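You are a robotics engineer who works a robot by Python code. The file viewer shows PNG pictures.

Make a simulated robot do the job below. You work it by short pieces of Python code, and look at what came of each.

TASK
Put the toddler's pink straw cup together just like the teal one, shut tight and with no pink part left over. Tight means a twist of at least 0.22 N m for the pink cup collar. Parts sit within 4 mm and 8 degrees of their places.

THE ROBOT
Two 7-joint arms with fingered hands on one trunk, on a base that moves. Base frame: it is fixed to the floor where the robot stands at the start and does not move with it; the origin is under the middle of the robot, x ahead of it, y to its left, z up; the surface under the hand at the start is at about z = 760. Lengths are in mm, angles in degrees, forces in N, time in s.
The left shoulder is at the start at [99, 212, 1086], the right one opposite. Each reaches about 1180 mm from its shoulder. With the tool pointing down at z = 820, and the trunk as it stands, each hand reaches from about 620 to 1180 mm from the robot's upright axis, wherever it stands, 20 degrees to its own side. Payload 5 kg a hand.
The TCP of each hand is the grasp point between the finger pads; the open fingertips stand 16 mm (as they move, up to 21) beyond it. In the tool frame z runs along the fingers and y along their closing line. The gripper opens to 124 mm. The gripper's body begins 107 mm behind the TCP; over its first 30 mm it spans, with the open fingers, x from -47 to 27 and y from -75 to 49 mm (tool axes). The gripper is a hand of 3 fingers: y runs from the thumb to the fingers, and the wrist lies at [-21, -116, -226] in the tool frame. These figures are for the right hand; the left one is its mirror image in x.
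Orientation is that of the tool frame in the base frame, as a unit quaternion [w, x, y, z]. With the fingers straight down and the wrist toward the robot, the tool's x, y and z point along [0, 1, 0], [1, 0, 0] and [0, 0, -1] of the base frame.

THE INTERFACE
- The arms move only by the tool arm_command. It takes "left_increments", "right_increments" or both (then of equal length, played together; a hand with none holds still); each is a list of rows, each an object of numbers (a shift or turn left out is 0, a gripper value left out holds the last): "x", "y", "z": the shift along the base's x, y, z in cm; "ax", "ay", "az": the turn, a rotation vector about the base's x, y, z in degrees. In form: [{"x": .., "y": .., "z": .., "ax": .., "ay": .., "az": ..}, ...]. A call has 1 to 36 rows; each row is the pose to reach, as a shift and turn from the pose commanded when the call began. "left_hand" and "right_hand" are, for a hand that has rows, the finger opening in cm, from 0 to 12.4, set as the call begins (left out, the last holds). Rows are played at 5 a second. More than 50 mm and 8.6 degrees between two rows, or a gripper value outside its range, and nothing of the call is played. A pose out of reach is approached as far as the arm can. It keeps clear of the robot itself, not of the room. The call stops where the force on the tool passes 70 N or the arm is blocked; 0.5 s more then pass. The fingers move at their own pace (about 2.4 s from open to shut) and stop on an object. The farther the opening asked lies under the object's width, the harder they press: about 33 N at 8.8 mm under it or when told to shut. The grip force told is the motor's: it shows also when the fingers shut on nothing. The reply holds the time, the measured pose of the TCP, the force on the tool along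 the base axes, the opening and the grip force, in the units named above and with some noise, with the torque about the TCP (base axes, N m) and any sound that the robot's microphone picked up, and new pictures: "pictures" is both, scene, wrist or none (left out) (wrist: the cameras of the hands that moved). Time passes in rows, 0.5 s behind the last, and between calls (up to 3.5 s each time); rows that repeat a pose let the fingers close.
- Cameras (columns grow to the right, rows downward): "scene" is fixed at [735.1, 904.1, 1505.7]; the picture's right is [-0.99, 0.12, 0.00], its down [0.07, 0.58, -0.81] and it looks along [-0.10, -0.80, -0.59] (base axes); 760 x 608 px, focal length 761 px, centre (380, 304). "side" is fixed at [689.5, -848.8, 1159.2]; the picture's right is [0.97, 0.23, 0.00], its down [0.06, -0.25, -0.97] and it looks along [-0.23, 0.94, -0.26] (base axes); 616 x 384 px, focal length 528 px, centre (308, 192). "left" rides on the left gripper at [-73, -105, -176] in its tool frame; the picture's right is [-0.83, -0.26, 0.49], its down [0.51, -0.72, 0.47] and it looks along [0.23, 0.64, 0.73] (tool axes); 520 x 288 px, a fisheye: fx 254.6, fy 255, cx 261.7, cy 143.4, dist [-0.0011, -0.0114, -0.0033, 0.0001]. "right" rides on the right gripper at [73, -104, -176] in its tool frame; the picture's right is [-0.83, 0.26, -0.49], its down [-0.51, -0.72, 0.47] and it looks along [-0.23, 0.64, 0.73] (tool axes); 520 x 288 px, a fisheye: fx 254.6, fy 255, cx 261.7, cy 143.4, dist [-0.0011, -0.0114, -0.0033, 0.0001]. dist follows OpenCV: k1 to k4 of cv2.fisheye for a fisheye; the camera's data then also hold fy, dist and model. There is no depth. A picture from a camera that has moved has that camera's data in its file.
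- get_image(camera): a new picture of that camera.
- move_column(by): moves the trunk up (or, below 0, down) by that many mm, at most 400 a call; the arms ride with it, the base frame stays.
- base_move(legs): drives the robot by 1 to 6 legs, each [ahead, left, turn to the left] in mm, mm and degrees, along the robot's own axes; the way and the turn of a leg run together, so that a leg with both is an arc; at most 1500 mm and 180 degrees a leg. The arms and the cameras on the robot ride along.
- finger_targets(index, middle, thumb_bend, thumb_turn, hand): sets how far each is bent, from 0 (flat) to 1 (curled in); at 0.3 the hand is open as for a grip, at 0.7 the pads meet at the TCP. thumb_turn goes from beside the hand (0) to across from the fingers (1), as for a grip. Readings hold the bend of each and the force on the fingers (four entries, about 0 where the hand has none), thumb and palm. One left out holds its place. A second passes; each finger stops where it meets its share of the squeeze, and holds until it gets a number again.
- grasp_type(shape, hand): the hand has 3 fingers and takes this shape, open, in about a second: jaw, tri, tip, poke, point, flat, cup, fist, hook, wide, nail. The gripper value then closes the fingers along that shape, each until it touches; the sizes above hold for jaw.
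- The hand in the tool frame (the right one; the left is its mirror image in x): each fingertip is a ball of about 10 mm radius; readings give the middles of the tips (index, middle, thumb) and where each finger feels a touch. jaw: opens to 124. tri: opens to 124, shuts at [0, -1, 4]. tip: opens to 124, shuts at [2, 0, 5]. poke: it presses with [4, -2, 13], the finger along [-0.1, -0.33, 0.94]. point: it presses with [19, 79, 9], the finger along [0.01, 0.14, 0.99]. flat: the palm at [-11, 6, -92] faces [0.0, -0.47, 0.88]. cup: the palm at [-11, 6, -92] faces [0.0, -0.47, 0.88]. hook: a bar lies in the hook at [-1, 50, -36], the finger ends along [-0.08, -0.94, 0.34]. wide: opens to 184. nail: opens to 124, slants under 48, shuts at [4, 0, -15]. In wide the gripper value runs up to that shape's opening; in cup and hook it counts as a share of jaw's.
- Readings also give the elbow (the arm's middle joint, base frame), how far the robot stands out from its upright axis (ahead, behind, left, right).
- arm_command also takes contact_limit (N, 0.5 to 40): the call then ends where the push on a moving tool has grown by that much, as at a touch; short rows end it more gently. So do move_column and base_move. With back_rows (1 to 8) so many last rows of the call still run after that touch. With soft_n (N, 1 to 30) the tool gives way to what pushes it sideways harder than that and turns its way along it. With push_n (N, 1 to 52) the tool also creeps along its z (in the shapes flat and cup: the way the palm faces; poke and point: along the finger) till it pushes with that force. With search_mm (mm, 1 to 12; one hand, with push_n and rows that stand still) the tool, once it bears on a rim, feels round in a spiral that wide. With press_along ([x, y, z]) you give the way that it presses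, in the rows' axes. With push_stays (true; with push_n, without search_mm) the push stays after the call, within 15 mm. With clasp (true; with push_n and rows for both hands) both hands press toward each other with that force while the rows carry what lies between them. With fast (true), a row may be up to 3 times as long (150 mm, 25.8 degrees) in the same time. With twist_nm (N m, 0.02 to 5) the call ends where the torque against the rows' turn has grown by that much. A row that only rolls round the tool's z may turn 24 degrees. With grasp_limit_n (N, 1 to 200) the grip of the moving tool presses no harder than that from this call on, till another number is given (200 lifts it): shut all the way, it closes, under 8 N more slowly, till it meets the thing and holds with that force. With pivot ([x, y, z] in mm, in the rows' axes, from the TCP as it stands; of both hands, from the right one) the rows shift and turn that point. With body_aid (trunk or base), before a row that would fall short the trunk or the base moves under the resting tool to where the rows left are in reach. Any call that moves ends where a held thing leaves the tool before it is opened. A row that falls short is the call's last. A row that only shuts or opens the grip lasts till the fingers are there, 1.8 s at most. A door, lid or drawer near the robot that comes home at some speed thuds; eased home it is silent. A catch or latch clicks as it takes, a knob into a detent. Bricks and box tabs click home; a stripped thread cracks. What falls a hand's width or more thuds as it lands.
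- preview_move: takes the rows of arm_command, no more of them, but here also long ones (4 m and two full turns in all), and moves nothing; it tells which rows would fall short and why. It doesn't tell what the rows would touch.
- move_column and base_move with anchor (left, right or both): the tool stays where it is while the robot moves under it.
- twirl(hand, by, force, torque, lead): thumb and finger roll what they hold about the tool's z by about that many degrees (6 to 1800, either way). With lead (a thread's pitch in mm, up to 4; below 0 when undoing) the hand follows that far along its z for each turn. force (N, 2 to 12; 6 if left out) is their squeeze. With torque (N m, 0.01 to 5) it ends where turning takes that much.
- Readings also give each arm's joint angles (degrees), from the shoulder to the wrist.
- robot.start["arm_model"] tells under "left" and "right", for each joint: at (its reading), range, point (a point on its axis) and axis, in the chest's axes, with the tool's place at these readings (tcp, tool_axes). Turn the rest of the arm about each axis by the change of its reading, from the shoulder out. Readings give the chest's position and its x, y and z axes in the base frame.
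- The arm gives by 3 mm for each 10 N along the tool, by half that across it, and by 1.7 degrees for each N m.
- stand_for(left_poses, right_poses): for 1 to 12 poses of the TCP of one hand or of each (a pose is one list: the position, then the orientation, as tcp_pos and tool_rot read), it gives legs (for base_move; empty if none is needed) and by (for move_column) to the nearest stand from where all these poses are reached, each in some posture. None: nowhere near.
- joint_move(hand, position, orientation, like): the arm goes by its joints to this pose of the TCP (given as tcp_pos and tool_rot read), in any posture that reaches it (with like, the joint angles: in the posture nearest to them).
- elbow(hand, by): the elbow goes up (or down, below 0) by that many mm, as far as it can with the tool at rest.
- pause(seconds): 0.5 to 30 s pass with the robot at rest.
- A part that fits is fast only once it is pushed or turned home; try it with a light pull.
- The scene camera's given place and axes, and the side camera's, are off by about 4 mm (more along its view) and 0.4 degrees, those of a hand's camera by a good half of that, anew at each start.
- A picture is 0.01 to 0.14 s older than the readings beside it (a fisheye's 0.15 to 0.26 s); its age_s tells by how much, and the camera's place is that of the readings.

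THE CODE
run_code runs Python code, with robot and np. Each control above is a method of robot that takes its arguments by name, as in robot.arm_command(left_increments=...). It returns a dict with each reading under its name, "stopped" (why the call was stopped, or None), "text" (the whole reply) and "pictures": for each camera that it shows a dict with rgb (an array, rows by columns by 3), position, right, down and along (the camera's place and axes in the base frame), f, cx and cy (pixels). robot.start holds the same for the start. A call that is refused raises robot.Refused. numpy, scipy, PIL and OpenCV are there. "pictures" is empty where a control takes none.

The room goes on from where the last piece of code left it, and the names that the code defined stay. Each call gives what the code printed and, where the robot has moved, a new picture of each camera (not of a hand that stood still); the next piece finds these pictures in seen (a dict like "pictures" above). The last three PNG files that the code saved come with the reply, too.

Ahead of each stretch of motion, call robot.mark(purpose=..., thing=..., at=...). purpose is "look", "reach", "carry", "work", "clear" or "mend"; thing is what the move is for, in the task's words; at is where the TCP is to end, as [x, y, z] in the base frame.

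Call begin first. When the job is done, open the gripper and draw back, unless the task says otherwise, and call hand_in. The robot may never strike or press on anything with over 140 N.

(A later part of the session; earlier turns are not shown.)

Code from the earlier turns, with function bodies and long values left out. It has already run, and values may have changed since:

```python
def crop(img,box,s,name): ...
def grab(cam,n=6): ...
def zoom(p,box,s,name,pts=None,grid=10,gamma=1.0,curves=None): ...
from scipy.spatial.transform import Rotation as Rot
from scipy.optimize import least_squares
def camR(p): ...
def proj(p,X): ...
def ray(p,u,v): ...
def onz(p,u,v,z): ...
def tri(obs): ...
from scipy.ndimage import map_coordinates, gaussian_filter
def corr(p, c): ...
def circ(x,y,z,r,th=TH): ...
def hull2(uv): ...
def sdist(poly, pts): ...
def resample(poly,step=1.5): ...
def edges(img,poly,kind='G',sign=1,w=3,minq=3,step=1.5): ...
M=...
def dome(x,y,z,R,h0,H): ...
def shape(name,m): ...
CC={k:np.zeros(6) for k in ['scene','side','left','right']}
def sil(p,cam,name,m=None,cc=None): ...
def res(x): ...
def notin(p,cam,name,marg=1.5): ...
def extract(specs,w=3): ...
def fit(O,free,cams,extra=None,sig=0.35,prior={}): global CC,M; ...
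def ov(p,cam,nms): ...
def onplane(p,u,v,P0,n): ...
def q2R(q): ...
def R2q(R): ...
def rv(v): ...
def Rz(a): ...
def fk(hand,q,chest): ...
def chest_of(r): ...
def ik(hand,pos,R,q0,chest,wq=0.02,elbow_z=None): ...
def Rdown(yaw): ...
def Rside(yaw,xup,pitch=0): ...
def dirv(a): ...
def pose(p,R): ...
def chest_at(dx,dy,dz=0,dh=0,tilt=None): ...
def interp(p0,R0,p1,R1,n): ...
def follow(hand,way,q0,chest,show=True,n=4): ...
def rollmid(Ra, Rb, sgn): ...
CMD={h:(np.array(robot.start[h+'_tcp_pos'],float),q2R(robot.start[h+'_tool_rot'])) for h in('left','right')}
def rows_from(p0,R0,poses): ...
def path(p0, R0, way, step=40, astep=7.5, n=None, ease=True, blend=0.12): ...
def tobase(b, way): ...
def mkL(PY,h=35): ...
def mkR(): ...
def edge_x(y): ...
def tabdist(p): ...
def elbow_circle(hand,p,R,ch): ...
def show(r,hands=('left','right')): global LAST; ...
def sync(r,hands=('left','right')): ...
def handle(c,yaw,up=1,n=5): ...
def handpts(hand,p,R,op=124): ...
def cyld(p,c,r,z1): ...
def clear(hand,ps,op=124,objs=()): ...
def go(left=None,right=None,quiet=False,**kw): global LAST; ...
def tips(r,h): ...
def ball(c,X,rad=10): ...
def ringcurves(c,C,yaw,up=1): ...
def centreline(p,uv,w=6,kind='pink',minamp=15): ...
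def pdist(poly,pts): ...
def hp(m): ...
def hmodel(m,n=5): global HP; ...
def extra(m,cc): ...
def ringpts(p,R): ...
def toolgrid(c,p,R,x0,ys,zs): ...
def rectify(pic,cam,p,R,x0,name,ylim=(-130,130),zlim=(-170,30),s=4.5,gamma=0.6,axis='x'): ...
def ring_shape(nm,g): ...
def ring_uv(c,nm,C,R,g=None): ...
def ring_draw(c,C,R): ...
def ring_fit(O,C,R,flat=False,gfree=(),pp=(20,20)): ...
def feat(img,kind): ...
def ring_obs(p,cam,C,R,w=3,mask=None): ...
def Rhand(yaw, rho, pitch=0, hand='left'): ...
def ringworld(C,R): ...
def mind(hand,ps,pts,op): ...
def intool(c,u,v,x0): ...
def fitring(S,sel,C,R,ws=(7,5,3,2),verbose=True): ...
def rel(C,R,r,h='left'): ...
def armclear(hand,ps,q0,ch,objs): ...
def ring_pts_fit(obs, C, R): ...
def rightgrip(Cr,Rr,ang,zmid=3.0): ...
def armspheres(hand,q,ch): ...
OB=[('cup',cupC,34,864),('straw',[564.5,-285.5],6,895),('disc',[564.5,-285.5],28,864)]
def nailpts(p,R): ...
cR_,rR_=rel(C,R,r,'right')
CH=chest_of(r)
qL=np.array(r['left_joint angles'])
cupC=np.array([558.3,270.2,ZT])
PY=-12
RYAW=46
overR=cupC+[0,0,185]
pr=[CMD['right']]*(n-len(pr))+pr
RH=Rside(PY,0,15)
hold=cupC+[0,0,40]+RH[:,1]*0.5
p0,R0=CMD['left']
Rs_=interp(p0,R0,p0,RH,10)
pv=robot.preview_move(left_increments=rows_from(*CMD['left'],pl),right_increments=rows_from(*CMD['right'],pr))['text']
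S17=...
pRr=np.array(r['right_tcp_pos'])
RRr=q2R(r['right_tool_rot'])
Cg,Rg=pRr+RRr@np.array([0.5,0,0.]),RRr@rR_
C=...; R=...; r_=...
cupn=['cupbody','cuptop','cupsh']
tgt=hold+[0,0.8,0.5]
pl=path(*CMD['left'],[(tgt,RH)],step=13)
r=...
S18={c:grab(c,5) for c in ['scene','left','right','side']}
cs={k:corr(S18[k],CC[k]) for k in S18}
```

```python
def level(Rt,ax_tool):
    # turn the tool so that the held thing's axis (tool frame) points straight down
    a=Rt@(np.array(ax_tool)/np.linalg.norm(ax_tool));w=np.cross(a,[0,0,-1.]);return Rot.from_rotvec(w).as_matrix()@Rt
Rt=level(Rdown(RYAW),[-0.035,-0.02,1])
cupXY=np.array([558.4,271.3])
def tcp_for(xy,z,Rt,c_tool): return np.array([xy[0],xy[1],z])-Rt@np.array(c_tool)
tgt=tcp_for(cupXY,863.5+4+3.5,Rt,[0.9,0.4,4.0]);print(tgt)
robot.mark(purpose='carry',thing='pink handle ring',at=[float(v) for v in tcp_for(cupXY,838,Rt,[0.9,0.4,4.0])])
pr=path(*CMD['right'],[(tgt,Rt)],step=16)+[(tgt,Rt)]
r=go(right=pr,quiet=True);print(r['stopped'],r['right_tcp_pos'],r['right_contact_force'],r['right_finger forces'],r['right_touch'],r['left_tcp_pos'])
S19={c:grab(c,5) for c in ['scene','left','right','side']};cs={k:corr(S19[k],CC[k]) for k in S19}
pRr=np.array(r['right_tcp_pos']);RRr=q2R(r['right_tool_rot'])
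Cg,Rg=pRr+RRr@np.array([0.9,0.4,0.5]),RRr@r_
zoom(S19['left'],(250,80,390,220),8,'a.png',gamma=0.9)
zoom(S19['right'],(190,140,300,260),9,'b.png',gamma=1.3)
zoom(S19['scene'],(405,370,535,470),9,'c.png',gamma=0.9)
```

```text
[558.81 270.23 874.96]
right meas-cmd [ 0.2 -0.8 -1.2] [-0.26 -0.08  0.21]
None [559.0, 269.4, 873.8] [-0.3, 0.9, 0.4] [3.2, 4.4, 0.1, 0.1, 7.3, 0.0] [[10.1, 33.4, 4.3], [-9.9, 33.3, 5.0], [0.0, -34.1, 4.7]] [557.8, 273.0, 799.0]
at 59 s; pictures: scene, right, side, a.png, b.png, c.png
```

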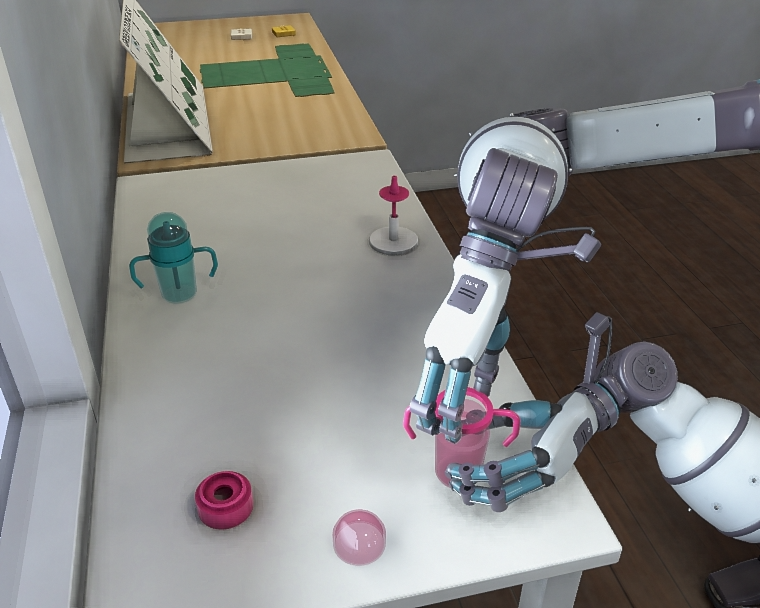

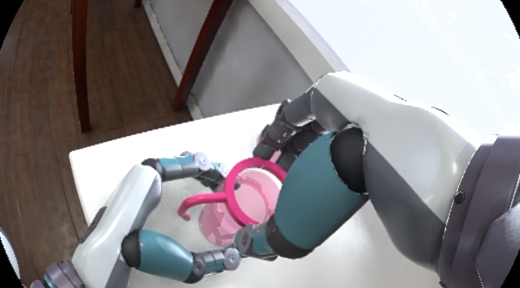

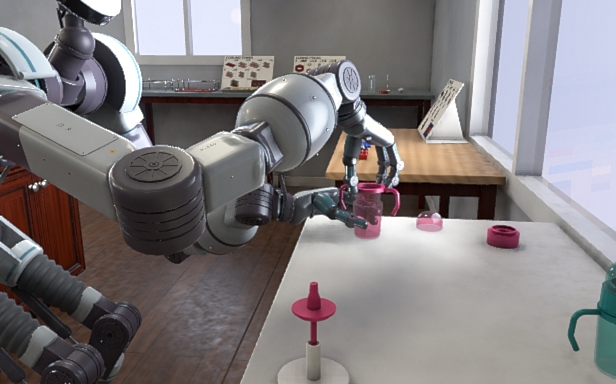

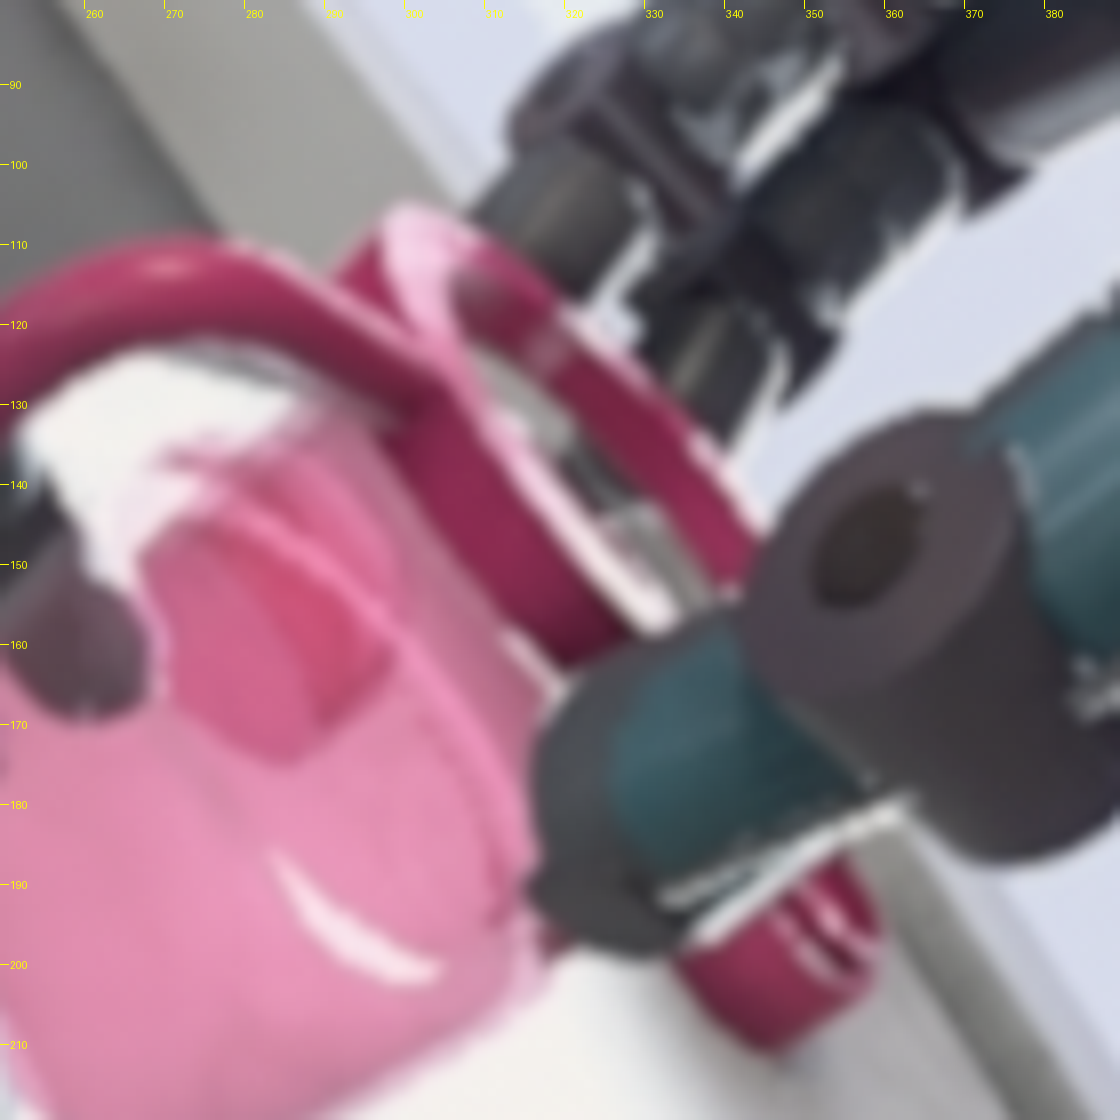

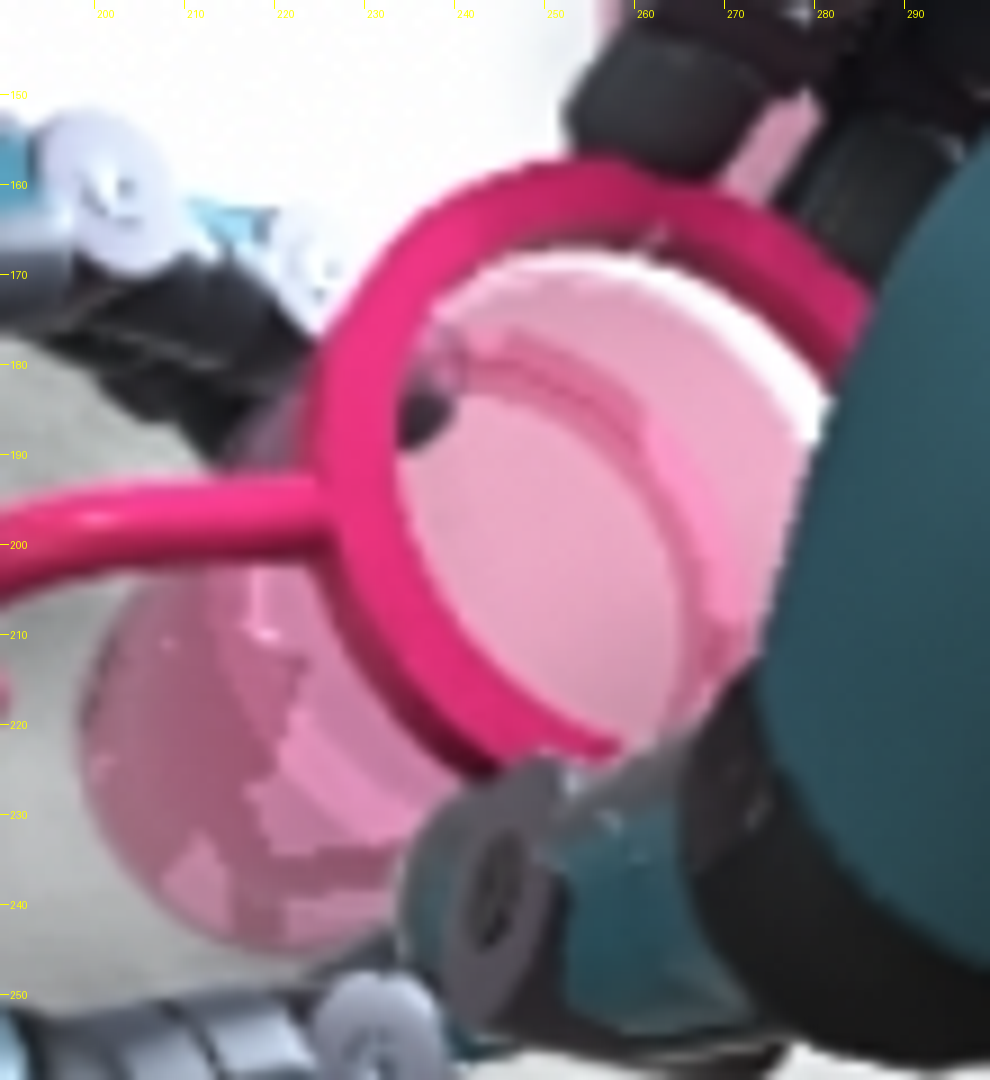

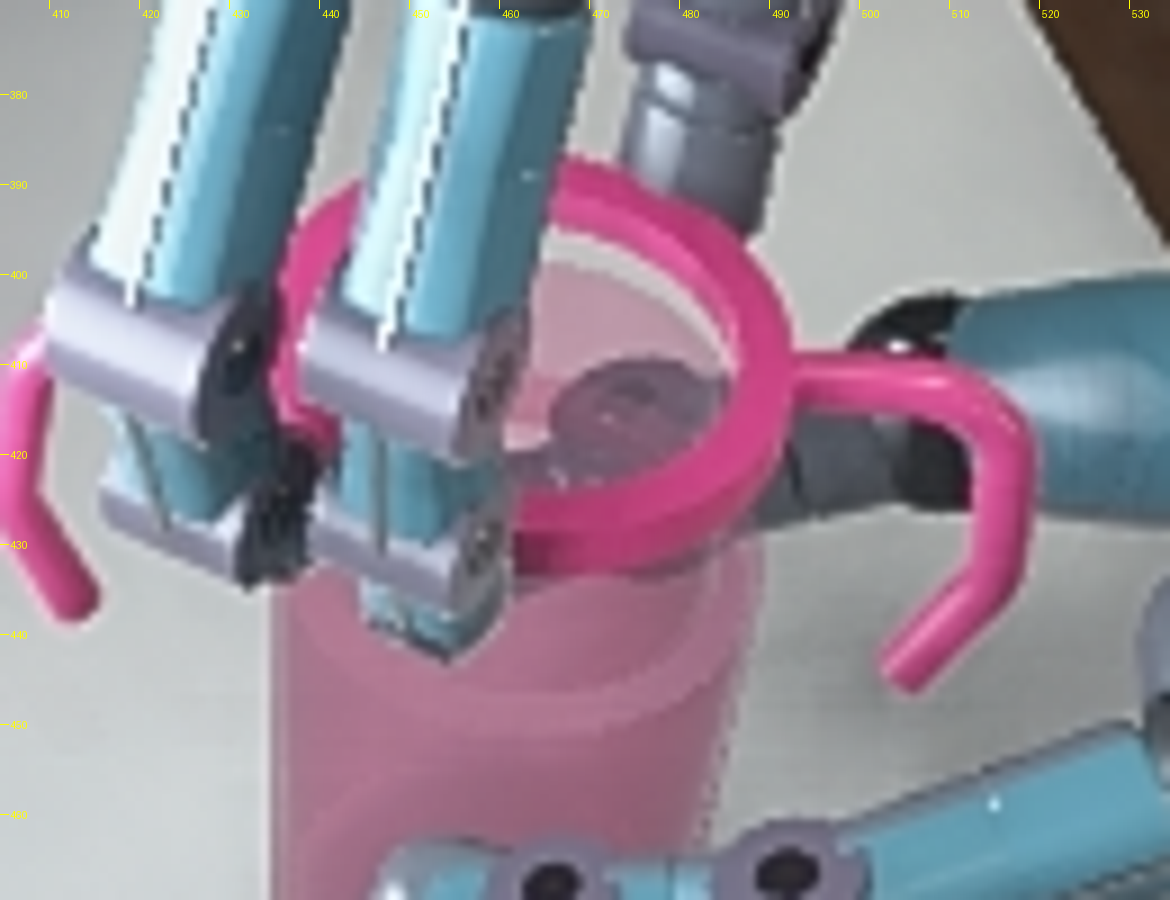

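```python
def zp(pts,box,s): return np.array(pts,float)/s+np.array(box[:2])-0.5
def snap(p,pts,poly,w=1.5,kind='G'):
    F=feat(p['rgb'],kind);out=[];t=np.arange(-w,w+.01,0.125);q,n=resample(poly,0.5)
    for a in pts:
        b=n[np.linalg.norm(q-a,axis=1).argmin()];tt=np.array([-b[1],b[0]]);P_=a+t[:,None]*b
        v=np.mean([map_coordinates(F,[(P_+k*tt)[:,1],(P_+k*tt)[:,0]],order=3) for k in(-1,0,1)],0)
        g=np.abs(np.gradient(gaussian_filter(v,2.0)));i=g.argmax()
        out.append(a+t[i]*b if 0<i<len(t)-1 else a)
    return np.array(out)
bR=(190,140);bS=(405,370);bL=(250,80)
OBS=[('right','out',zp([(390,245),(450,197),(520,168),(580,157),(770,215),(830,257),(335,320),(308,400),(320,600),(360,670),(420,740),(470,775)],bR,9)),
('right','in0',zp([(400,395),(397,460),(420,540),(470,630),(540,695),(600,735)],bR,9)),
('right','in1',zp([(500,260),(570,249),(650,258),(730,300),(800,365),(825,395)],bR,9)),
('right','neck',zp([(490,272),(560,266),(620,275),(700,318),(760,375),(805,435)],bR,9)),
('scene','out',zp([(580,157),(650,178),(720,220),(770,280),(790,335),(780,460),(730,525),(660,562),(570,573),(330,200),(295,240),(272,320)],bS,9)),
('scene','in1',zp([(560,229),(620,244),(680,283),(720,335)],bS,9)),
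('scene','in0',zp([(728,390),(700,440),(650,475),(580,491),(530,492)],bS,9)),
('scene','neck',zp([(560,259),(620,274),(680,315),(720,365)],bS,9)),
('scene','neck',zp([(254,250),(275,185),(320,150),(385,132),(450,141)],(405,380),7)),
('left','out',zp([(355,250),(385,205),(420,203),(470,228),(540,285),(620,355),(700,440),(760,520),(400,470),(450,560),(520,635)],bL,8)),
('left','neck',zp([(418,300),(430,283),(460,283),(520,325),(580,395),(625,470),(638,520),(630,540),(590,530),(520,470),(460,395),(430,340)],(200,60),4.5))]
def relfit(OBS,shapef,x0,sig0,camsS,shift=1.5):
    cams_=sorted(set(o[0] for o in OBS));n=len(x0)
    def f(x):
        r=[(x[:n]-x0)/sig0,x[n:]/shift]
        for cam,nm,e in OBS:
            k=cams_.index(cam);uv=proj(camsS[cam],shapef(nm,x[:n]))+x[n+2*k:n+2*k+2]
            r.append(sdist(hull2(uv),e)/0.5/np.sqrt(max(1,len(e)/6)))
        return np.concatenate(r)
    s=least_squares(f,np.r_[x0,np.zeros(2*len(cams_))],loss='soft_l1');cov=np.linalg.inv(s.jac.T@s.jac)
    cur={c:[] for c in cams_}
    for cam,nm,e in OBS:
        k=cams_.index(cam);uv=hull2(proj(camsS[cam],shapef(nm,s.x[:n]))+s.x[n+2*k:n+2*k+2]);cur[cam].append(resample(uv,1.0)[0])
        print('   ',cam,nm,np.round(sdist(uv,e),1))
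    return s.x,np.sqrt(np.diag(cov)),cur
def sh_ring(nm,x):
    # x: neck x,y,z,r ; ring dx,dy,dz(lower face over rim), tilt x,y, ro, ri, t
    if nm=='neck': return circ(x[0],x[1],x[2],x[3])
    Rr=rv([x[7],x[8],0]);c=x[:3]+x[4:7]
    loc={'out':np.vstack([circ(0,0,0,x[9]),circ(0,0,x[11],x[9])]),'in0':circ(0,0,x[11],x[10]),'in1':circ(0,0,0,x[10])}[nm]
    return c+loc@Rr.T
x0=np.array([558.4,271.3,863.5,26.3,0,0,3,0,0,34.3,27.7,7]);sg=np.array([2,2,2,1,5,5,5,3,3,0.5,1,1.])
x,sd_,cur=relfit(OBS,sh_ring,x0,sg,cs);print(x.round(2));print(sd_.round(2))
zoom(S19['left'],(250,80,390,220),6,'a.png',gamma=0.9,curves=cur['left'])
```

```text
right out [-0.2 -0.5 -0.4  0.  -0.2  0.1 -0.2 -0.4  1.   0.7  0.5 -0.2]
    right in0 [-0.1  0.2 -0.2 -0.1 -0.3  0.2]
    right in1 [ 0.2  0.1  0.4  0.1 -0.1  0.1]
    right neck [ 0.2 -0.   0.2 -0.2 -0.4  0.1]
    scene out [ 0.1  0.1  0.1 -0.3 -0.5  0.4  0.8  0.8  0.1  0.2 -0.3 -1. ]
    scene in1 [ 0.2  0.4  0.1 -0.3]
    scene in0 [-1.  -0.3  0.1 -0.  -0. ]
    scene neck [ 0.5  0.6 -0.1 -0.4]
    scene neck [ 0.1 -0.4 -0.2  0.1 -0.4]
    left out [-0.5  0.9  0.5  0.2 -0.4 -0.   0.1 -0.3 -0.4  0.8 -0.1]
    left neck [ 0.4 -1.   0.2  0.8  0.5  0.4  0.1  0.1 -0.1  0.1  0.4  0.3]
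[556.55 270.14 863.21  26.82   0.97  -1.     3.93  -1.39  -0.2   34.49  27.82   7.48   1.73  -1.75  -0.34   1.    -0.79   0.97]
[1.12 1.1  1.   0.23 0.4  0.31 0.44 0.55 0.57 0.27 0.3  0.56 1.29 1.46 1.04 1.23 0.91 0.9 ]
at 59 s; pictures: a.png
```

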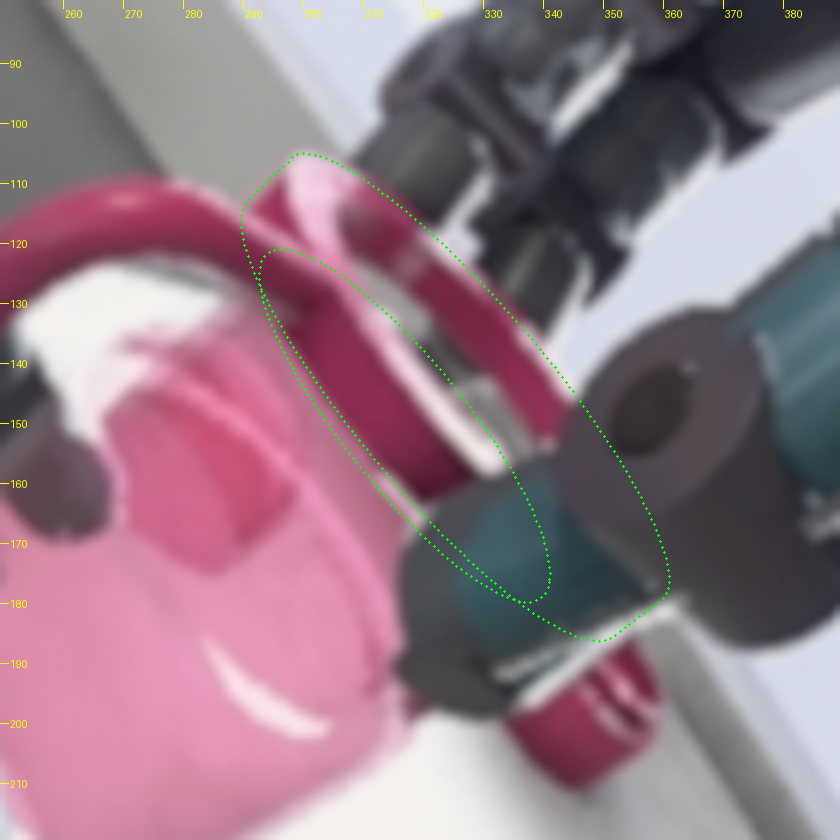

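```python
meas0=np.array(r['right_tcp_pos']);want=meas0+[-1.0,1.0,0]
p0,R0=CMD['right'];R1=rv([1.0,0.1,0])@R0
r=go(right=[(p0+[-1.0,1.0,-1.0],R1),(p0+[-1.0,1.0,-2.0],R1),(p0+[-1.0,1.0,-2.0],R1)],quiet=True)
err=np.array(r['right_tcp_pos'])-want;print('err',err,r['right_contact_force'],r['left_tcp_pos'])
if np.hypot(*err[:2])<0.9:
    p0=CMD['right'][0]-[err[0]*0.7,err[1]*0.7,0]
    r=go(right=[(p0+[0,0,-z],R1) for z in(1.5,3,4.5,6,8)],contact_limit=2.0,quiet=True)
print(r['stopped'],r['right_tcp_pos'],r['right_contact_force'],r['right_torque'],r['right_finger forces'],r['right_touch'],r['left_contact_force'])
S20={c:grab(c,4) for c in ['scene','left','right']};cs={k:corr(S20[k],CC[k]) for k in S20}
zoom(S20['left'],(250,80,390,220),6,'a.png',gamma=0.9)
zoom(S20['right'],(190,140,300,260),7,'b.png',gamma=1.3)
```

```text
right meas-cmd [-0.8  0.4 -1.1] [-0.21  0.26  0.17]
err [-1.   1.2 -1.9] [-0.1, -0.4, -0.2] [557.8, 273.0, 799.0]
None [557.0, 271.6, 871.9] [-0.1, -0.4, -0.2] [0.03, -0.01, -0.01] [3.1, 4.3, 0.1, 0.1, 7.3, 0.0] [[9.5, 33.5, 4.5], [-9.9, 34.1, 4.6], [-0.4, -34.3, 4.8]] [-1.1, 0.7, -0.6]
at 60 s; pictures: scene, side, a.png, b.png
```

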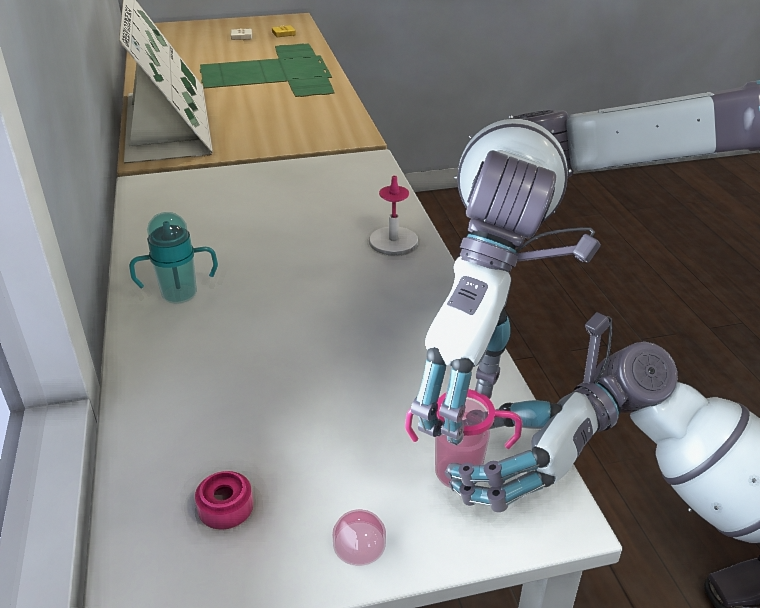

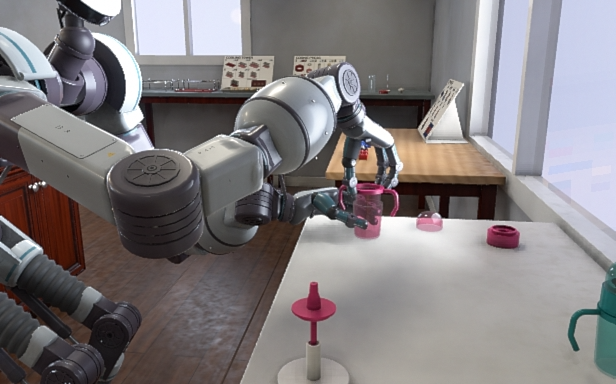

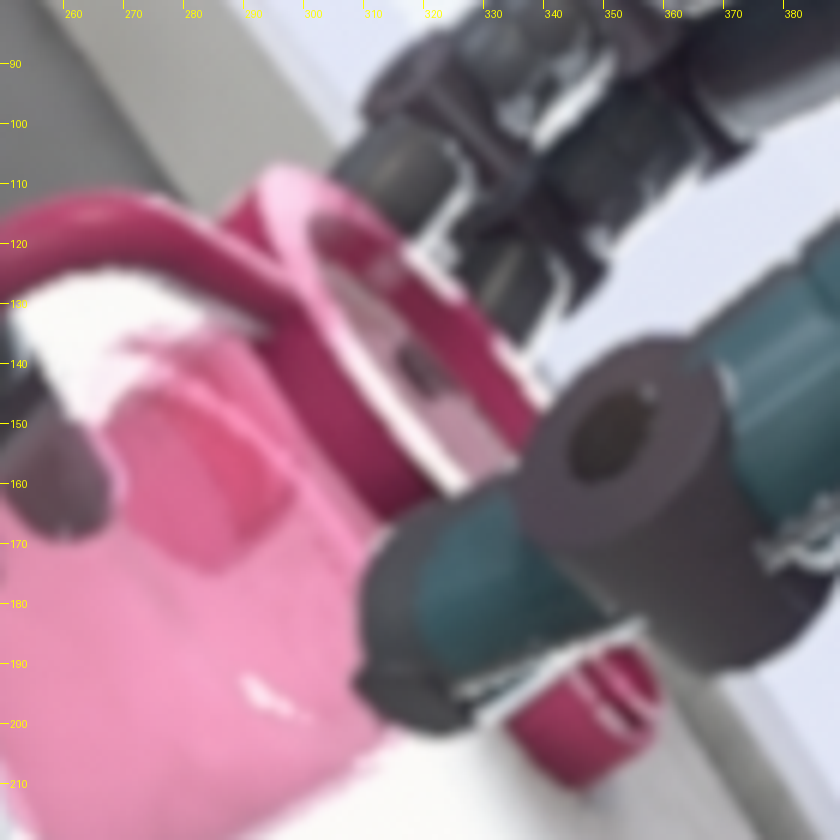

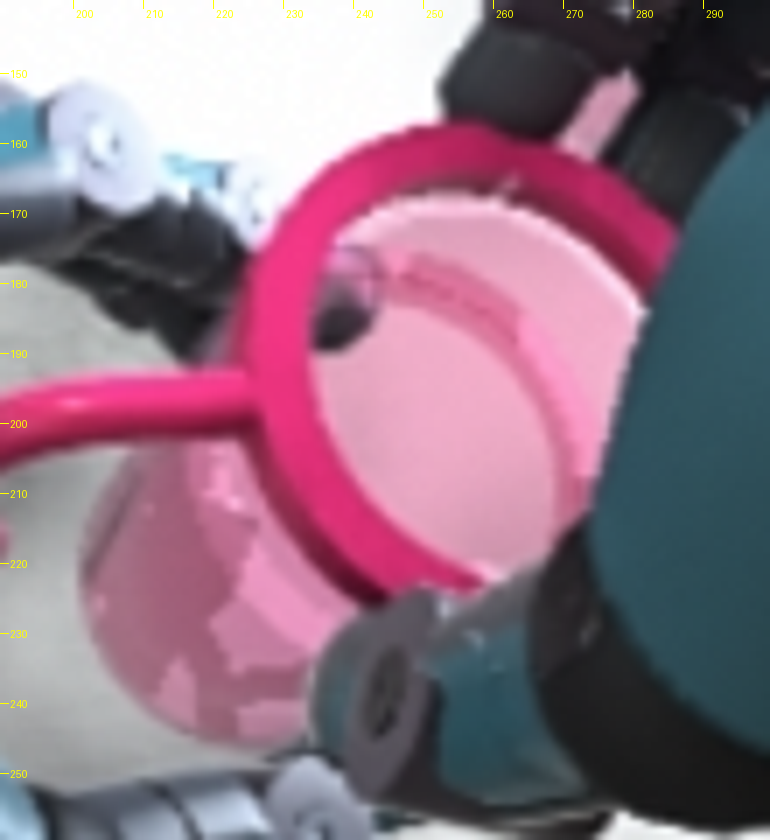

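```python
for k in range(3):
    err=np.array(r['right_tcp_pos'])-want
    if np.hypot(*err[:2])<0.65: break
    p0=CMD['right'][0]-[err[0]*0.75,err[1]*0.75,0]
    r=go(right=[(p0,R1)]*2,quiet=True);print('err',np.array(r['right_tcp_pos'])-want)
err=np.array(r['right_tcp_pos'])-want
if np.hypot(*err[:2])<0.65:
    p0=CMD['right'][0].copy()
    r=go(right=[(p0+[0,0,-z],R1) for z in(1,2.5,4,5.5,7.5)],contact_limit=2.0,quiet=True)
print(r['stopped'],r['right_tcp_pos'],r['right_contact_force'],r['right_torque'],r['right_finger forces'],r['right_touch'],r['left_contact_force'])
S20={c:grab(c,4) for c in ['scene','left','right']};cs={k:corr(S20[k],CC[k]) for k in S20}
zoom(S20['left'],(250,80,390,220),6,'a.png',gamma=0.9)
zoom(S20['right'],(190,140,300,260),7,'b.png',gamma=1.3)
```

```text
right meas-cmd [-0.4 -0.4 -1.6] [-0.21  0.26  0.17]
err [ 0.2 -0.5 -2.4]
right meas-cmd [ 0.1 -0.8 -1.1] [-0.21  0.26  0.17]
None [558.7, 269.5, 864.4] [-0.8, 0.1, 0.1] [-0.01, -0.03, 0.0] [3.2, 4.3, 0.0, 0.0, 7.0, 0.1] [[10.0, 33.1, 4.2], [-9.2, 32.4, 4.8], [1.7, -33.5, 3.7]] [1.3, -0.2, -0.8]
at 62 s; pictures: scene, right, side, a.png, b.png
```

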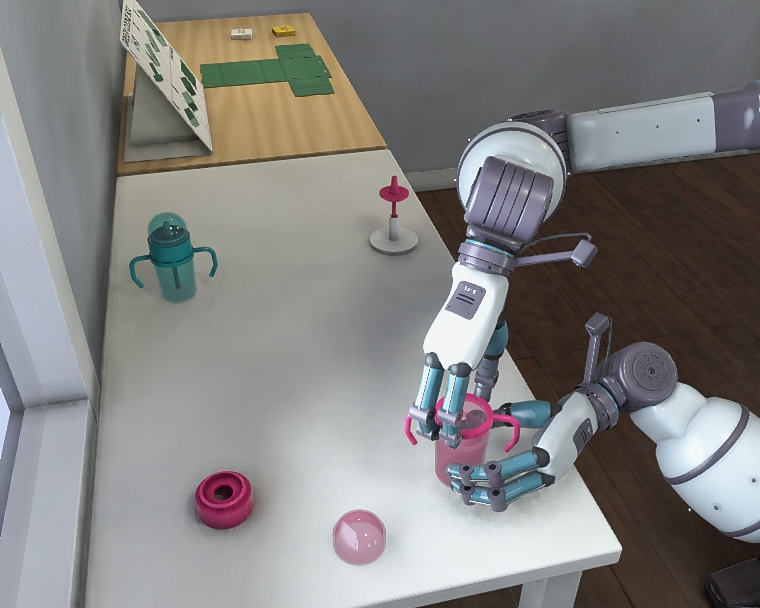

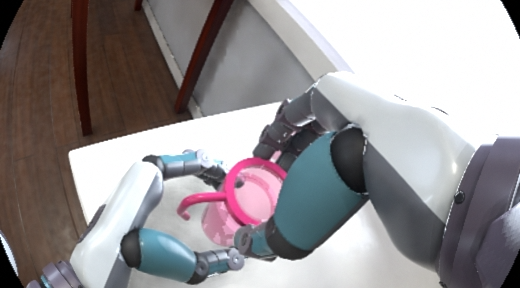

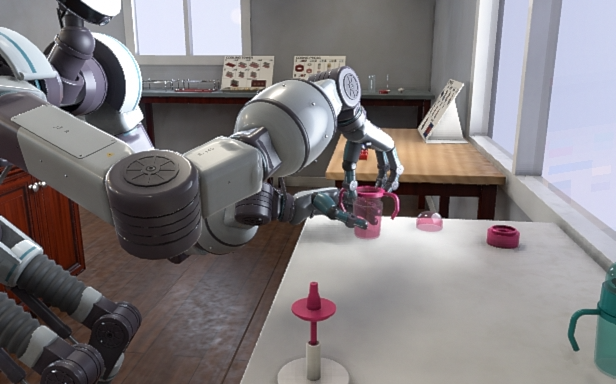

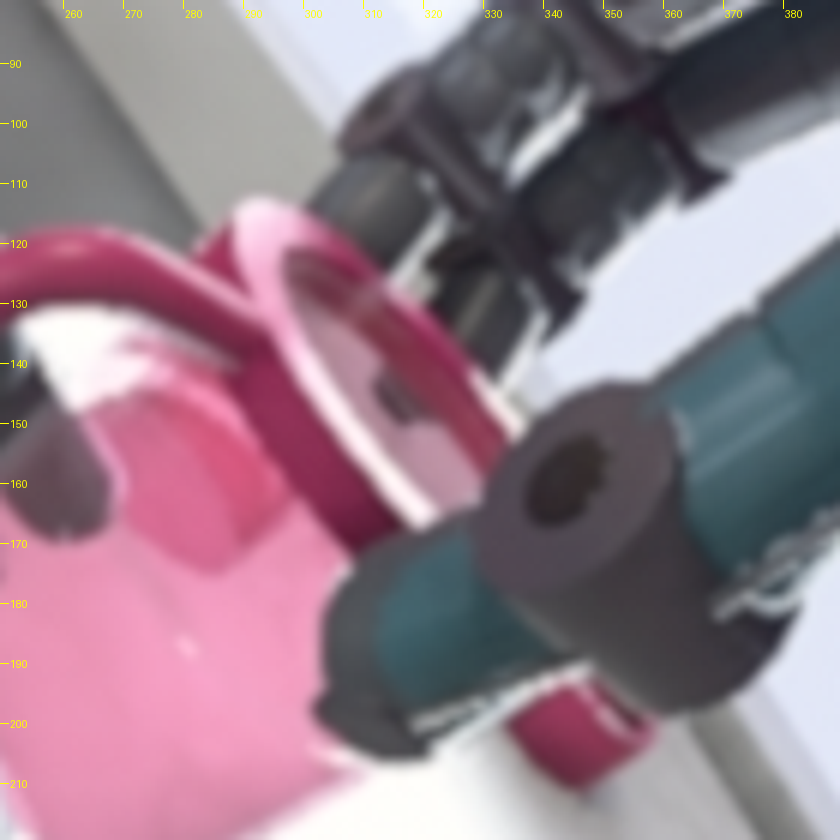

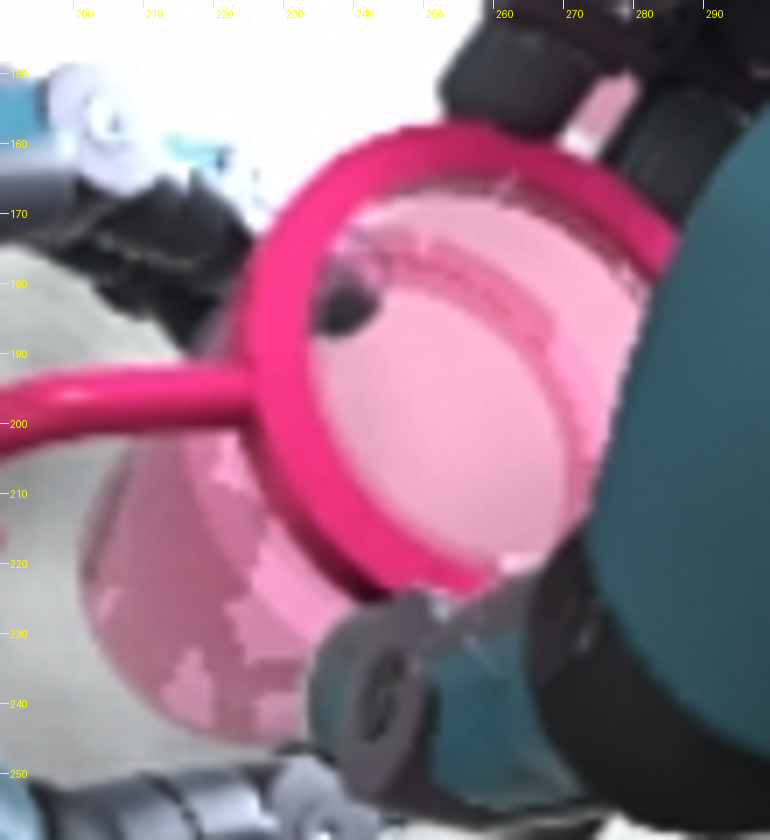

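```python
p0=CMD['right'][0]+[-0.3,0.4,0]
r=go(right=[(p0+[0,0,-z],R1) for z in(4,8,12,15.5,18,19.5,21,22,23,24,25,26,27)],contact_limit=2.0)
print(r['left_contact_force'],r['left_tcp_pos'],r['left_touch'])
S21={c:grab(c,4) for c in ['scene','left','right']};cs={k:corr(S21[k],CC[k]) for k in S21}
zoom(S21['left'],(200,80,390,240),5,'a.png',gamma=0.9)
zoom(S21['scene'],(395,380,545,510),7,'b.png',gamma=0.9)
```

```text
right meas-cmd [ 0.9 -2.   5. ] [-0.15  0.11  0.06]
  (synced)
stopped: stopped in row 10 (right hand): the force on the tool changed by as much as was asked; the commanded pose now lies on the row's line, as far along as the tool got t 64.2
   right_tcp_pos: [559.2, 268.7, 843.5]
   right_tool_rot: [-0.017, 0.374, 0.927, 0.022]
   right_contact_force: [-0.4, 0.5, 1.2]
   right_torque: [0.02, -0.03, 0.0]
   right_width: 61.8
   right_grasp_force: 8.2
   right_shape: tri
   right_bend: [0.5, 0.5, 0.5, 1.0]
   right_finger forces: [3.3, 4.2, 0.1, 0.0, 7.0, 0.0]
   right_fingertips: [[11.8, 40.1, 5.6], [-12.8, 40.4, 5.0], [1.1, -42.5, 3.1]]
   right_touch: [[10.7, 32.2, 4.8], [-9.0, 33.5, 5.4], [0.4, -33.9, 4.1]]
   right_joint angles: [105.4, 30.5, -65.3, 101.4, 60.4, -70.5, 26.8]
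   right_elbow: [329.1, -232.9, 950.3]
   right joints allow a turn about the tool's z of: [150.0, -180.0]
   robot x, y, heading: [-223.7, 127.4, 6.7]
   chest position: [-140.2, 138.0, 1098.0]
   stopped in row 10 (right hand): the force on the tool changed by as much as was asked; the commanded pose now lies on the row's line, as far along as the tool got
[-0.2, 1.6, -0.7] [557.7, 272.9, 799.0] [[-8.2, 28.7, 3.0], [15.3, 29.1, 6.3], [0.3, -32.3, 2.0]]
at 64 s; pictures: scene, right, side, a.png, b.png
```

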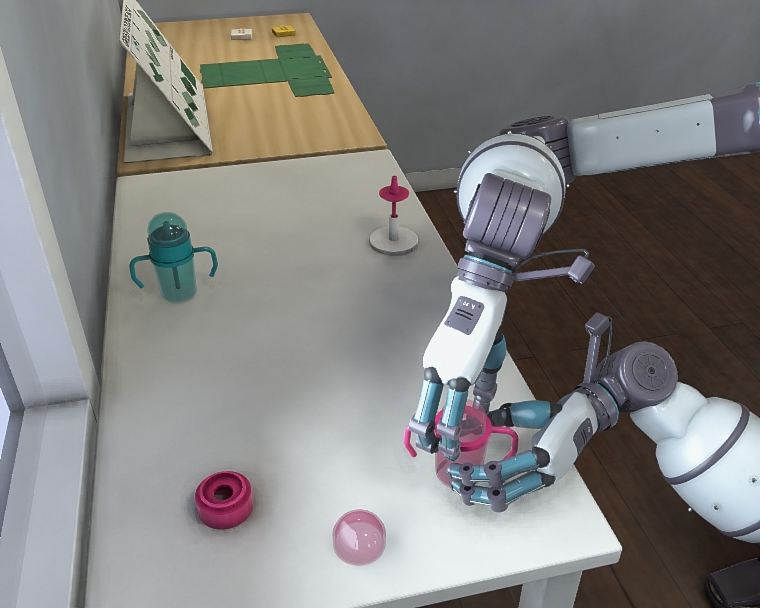

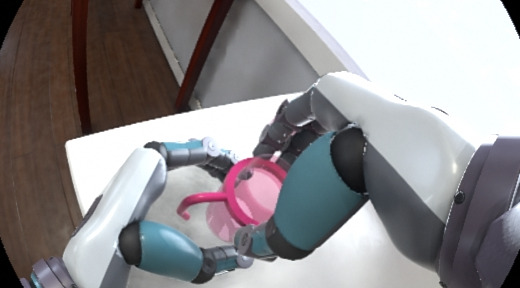

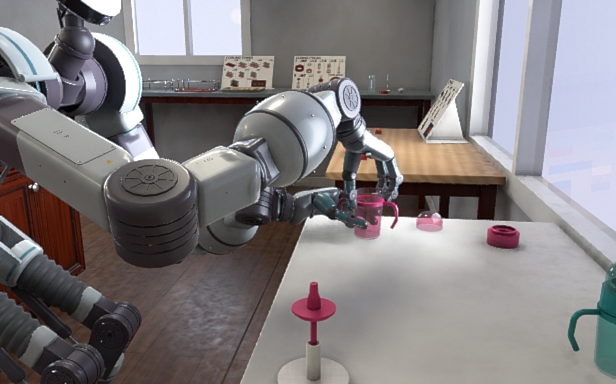

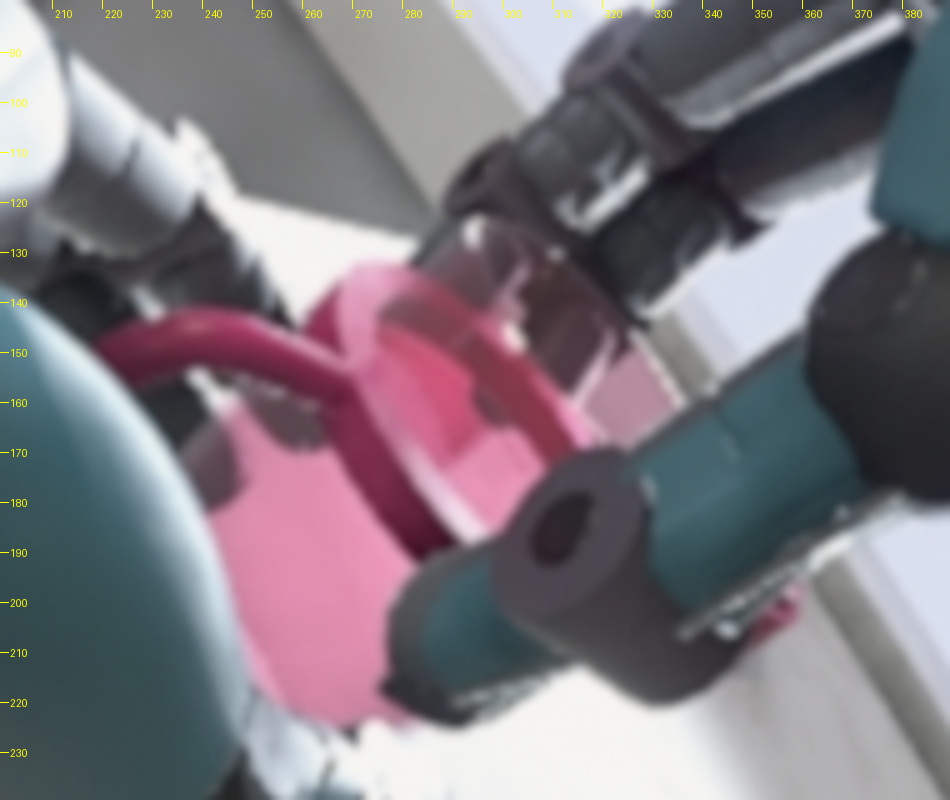

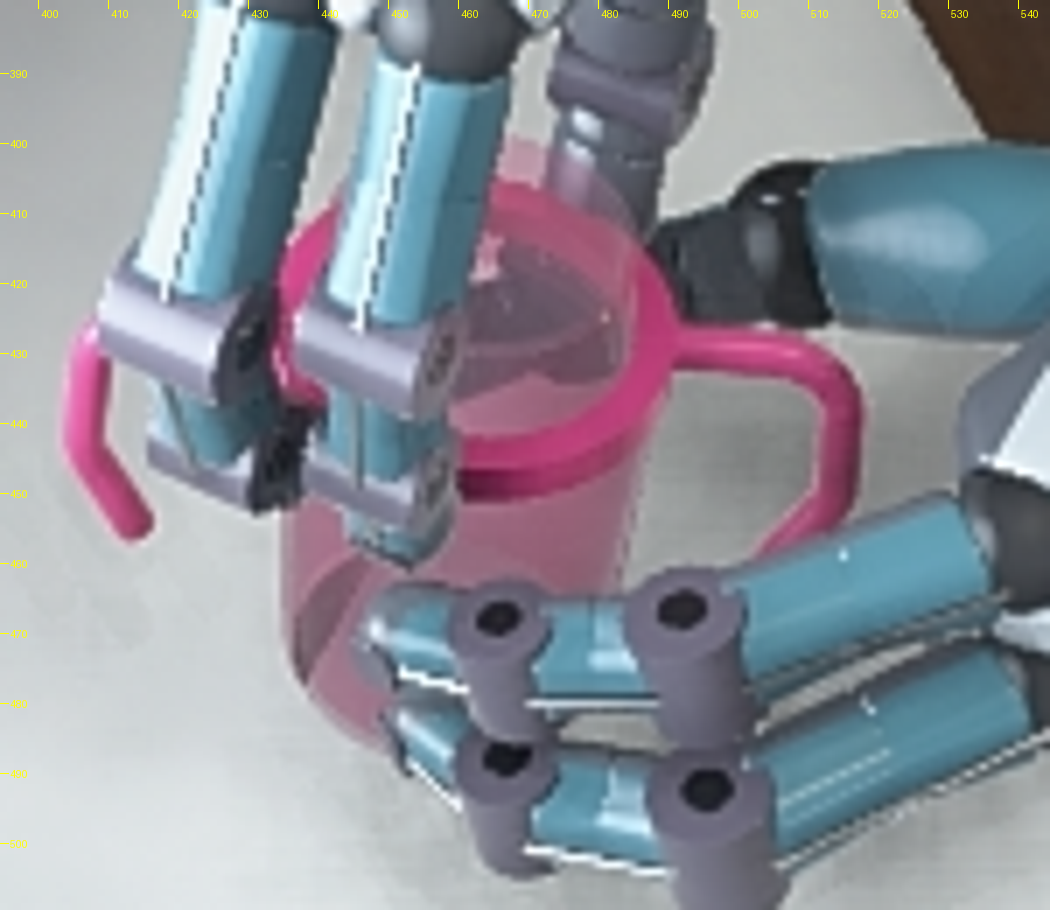

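```python
CH=chest_of(r);qR=np.array(r['right_joint angles'])
p0=np.array([558.6,270.0,843.3]);CMD['right']=(p0,R1)
SXY=np.array([564.3,-285.5]);SY=-5
preS=np.array([*SXY,905.])
pr=[(p0,R1)]*2+path(p0,R1,[(p0+[0,0,60],R1),(np.array([562,150,955.]),Rdown(35)),(np.array([564,-215,965.]),Rdown(SY+3)),(preS+[0,0,28],Rdown(SY)),(preS,Rdown(SY))],step=42,astep=7,blend=0.07)+[(preS,Rdown(SY))]
pr=pr[:2]+[(p0+[0,0,7],R1)]+pr[2:]
print(len(pr),np.array([p for p,_ in pr]).round().T)
print(clear('right',pr[4:],80,OB),armclear('right',pr,qR,CH,OB))
pv=robot.preview_move(right_increments=rows_from(*CMD['right'],pr))['text'];print(pv[:60])
if 'every row' in pv:
    robot.mark(purpose='reach',thing='pink straw with spout',at=[564.3,-285.5,864.5])
    r=go(right=pr,right_hand=7.8)
    S22={c:grab(c,5) for c in ['scene','left','right','side']};cs={k:corr(S22[k],CC[k]) for k in S22}
    zoom(S22['left'],(200,80,390,240),5,'a.png',gamma=0.9)
    zoom(S22['scene'],(395,380,545,510),7,'b.png',gamma=0.9)
```

```text
22 [[ 559.  559.  559.  559.  559.  560.  561.  562.  562.  562.  563.  563.  563.  563.  563.  564.  564.  564.  564.  564.  564.  564.]
 [ 270.  270.  270.  270.  260.  228.  193.  156.  118.   79.   40.    1.  -38.  -76. -115. -154. -193. -231. -266. -282. -286. -286.]
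 [ 843.  843.  850.  863.  900.  921.  937.  950.  956.  957.  958.  959.  960.  961.  962.  963.  963.  956.  939.  918.  905.  905.]]
{'table': (125, 0, 1), 'cup': (25, 0, 0), 'straw': (35, 16, 0), 'disc': (33, 16, 0)} ({'table': 160, 'cup': 164, 'straw': 164, 'disc': 153}, array([101,  79, -56, 109,  65, -72,  42]), np.float64(0.0))
every row is in reach
right fingertips at the last pose, as 
right meas-cmd [-0.9  1.1  0.1] [0.34 0.31 0.22]
stopped: None t 69.8
   right_tcp_pos: [563.4, -284.4, 905.1]
   right_tool_rot: [-0.004, 0.736, 0.677, 0.0]
   right_contact_force: [0.3, 0.2, 0.0]
   right_torque: [0.01, 0.0, -0.02]
   right_width: 77.6
   right_grasp_force: 0.1
   right_shape: tri
   right_bend: [0.45, 0.45, 0.45, 0.99]
   right_finger forces: [0.0, 0.1, 0.1, 0.0, 0.1, 0.0]
   right_fingertips: [[12.1, 48.0, 6.0], [-12.7, 48.8, 5.0], [0.6, -50.2, 4.1]]
   right_joint angles: [102.1, 79.4, -56.7, 109.0, 65.5, -71.9, 41.5]
   right_elbow: [71.8, -517.9, 1051.1]
   right joints allow a turn about the tool's z of: [140.0, -200.0]
   robot x, y, heading: [-223.7, 127.4, 6.7]
   chest position: [-138.9, 139.5, 1092.8]
at 70 s; pictures: scene, right, side, a.png, b.png
```

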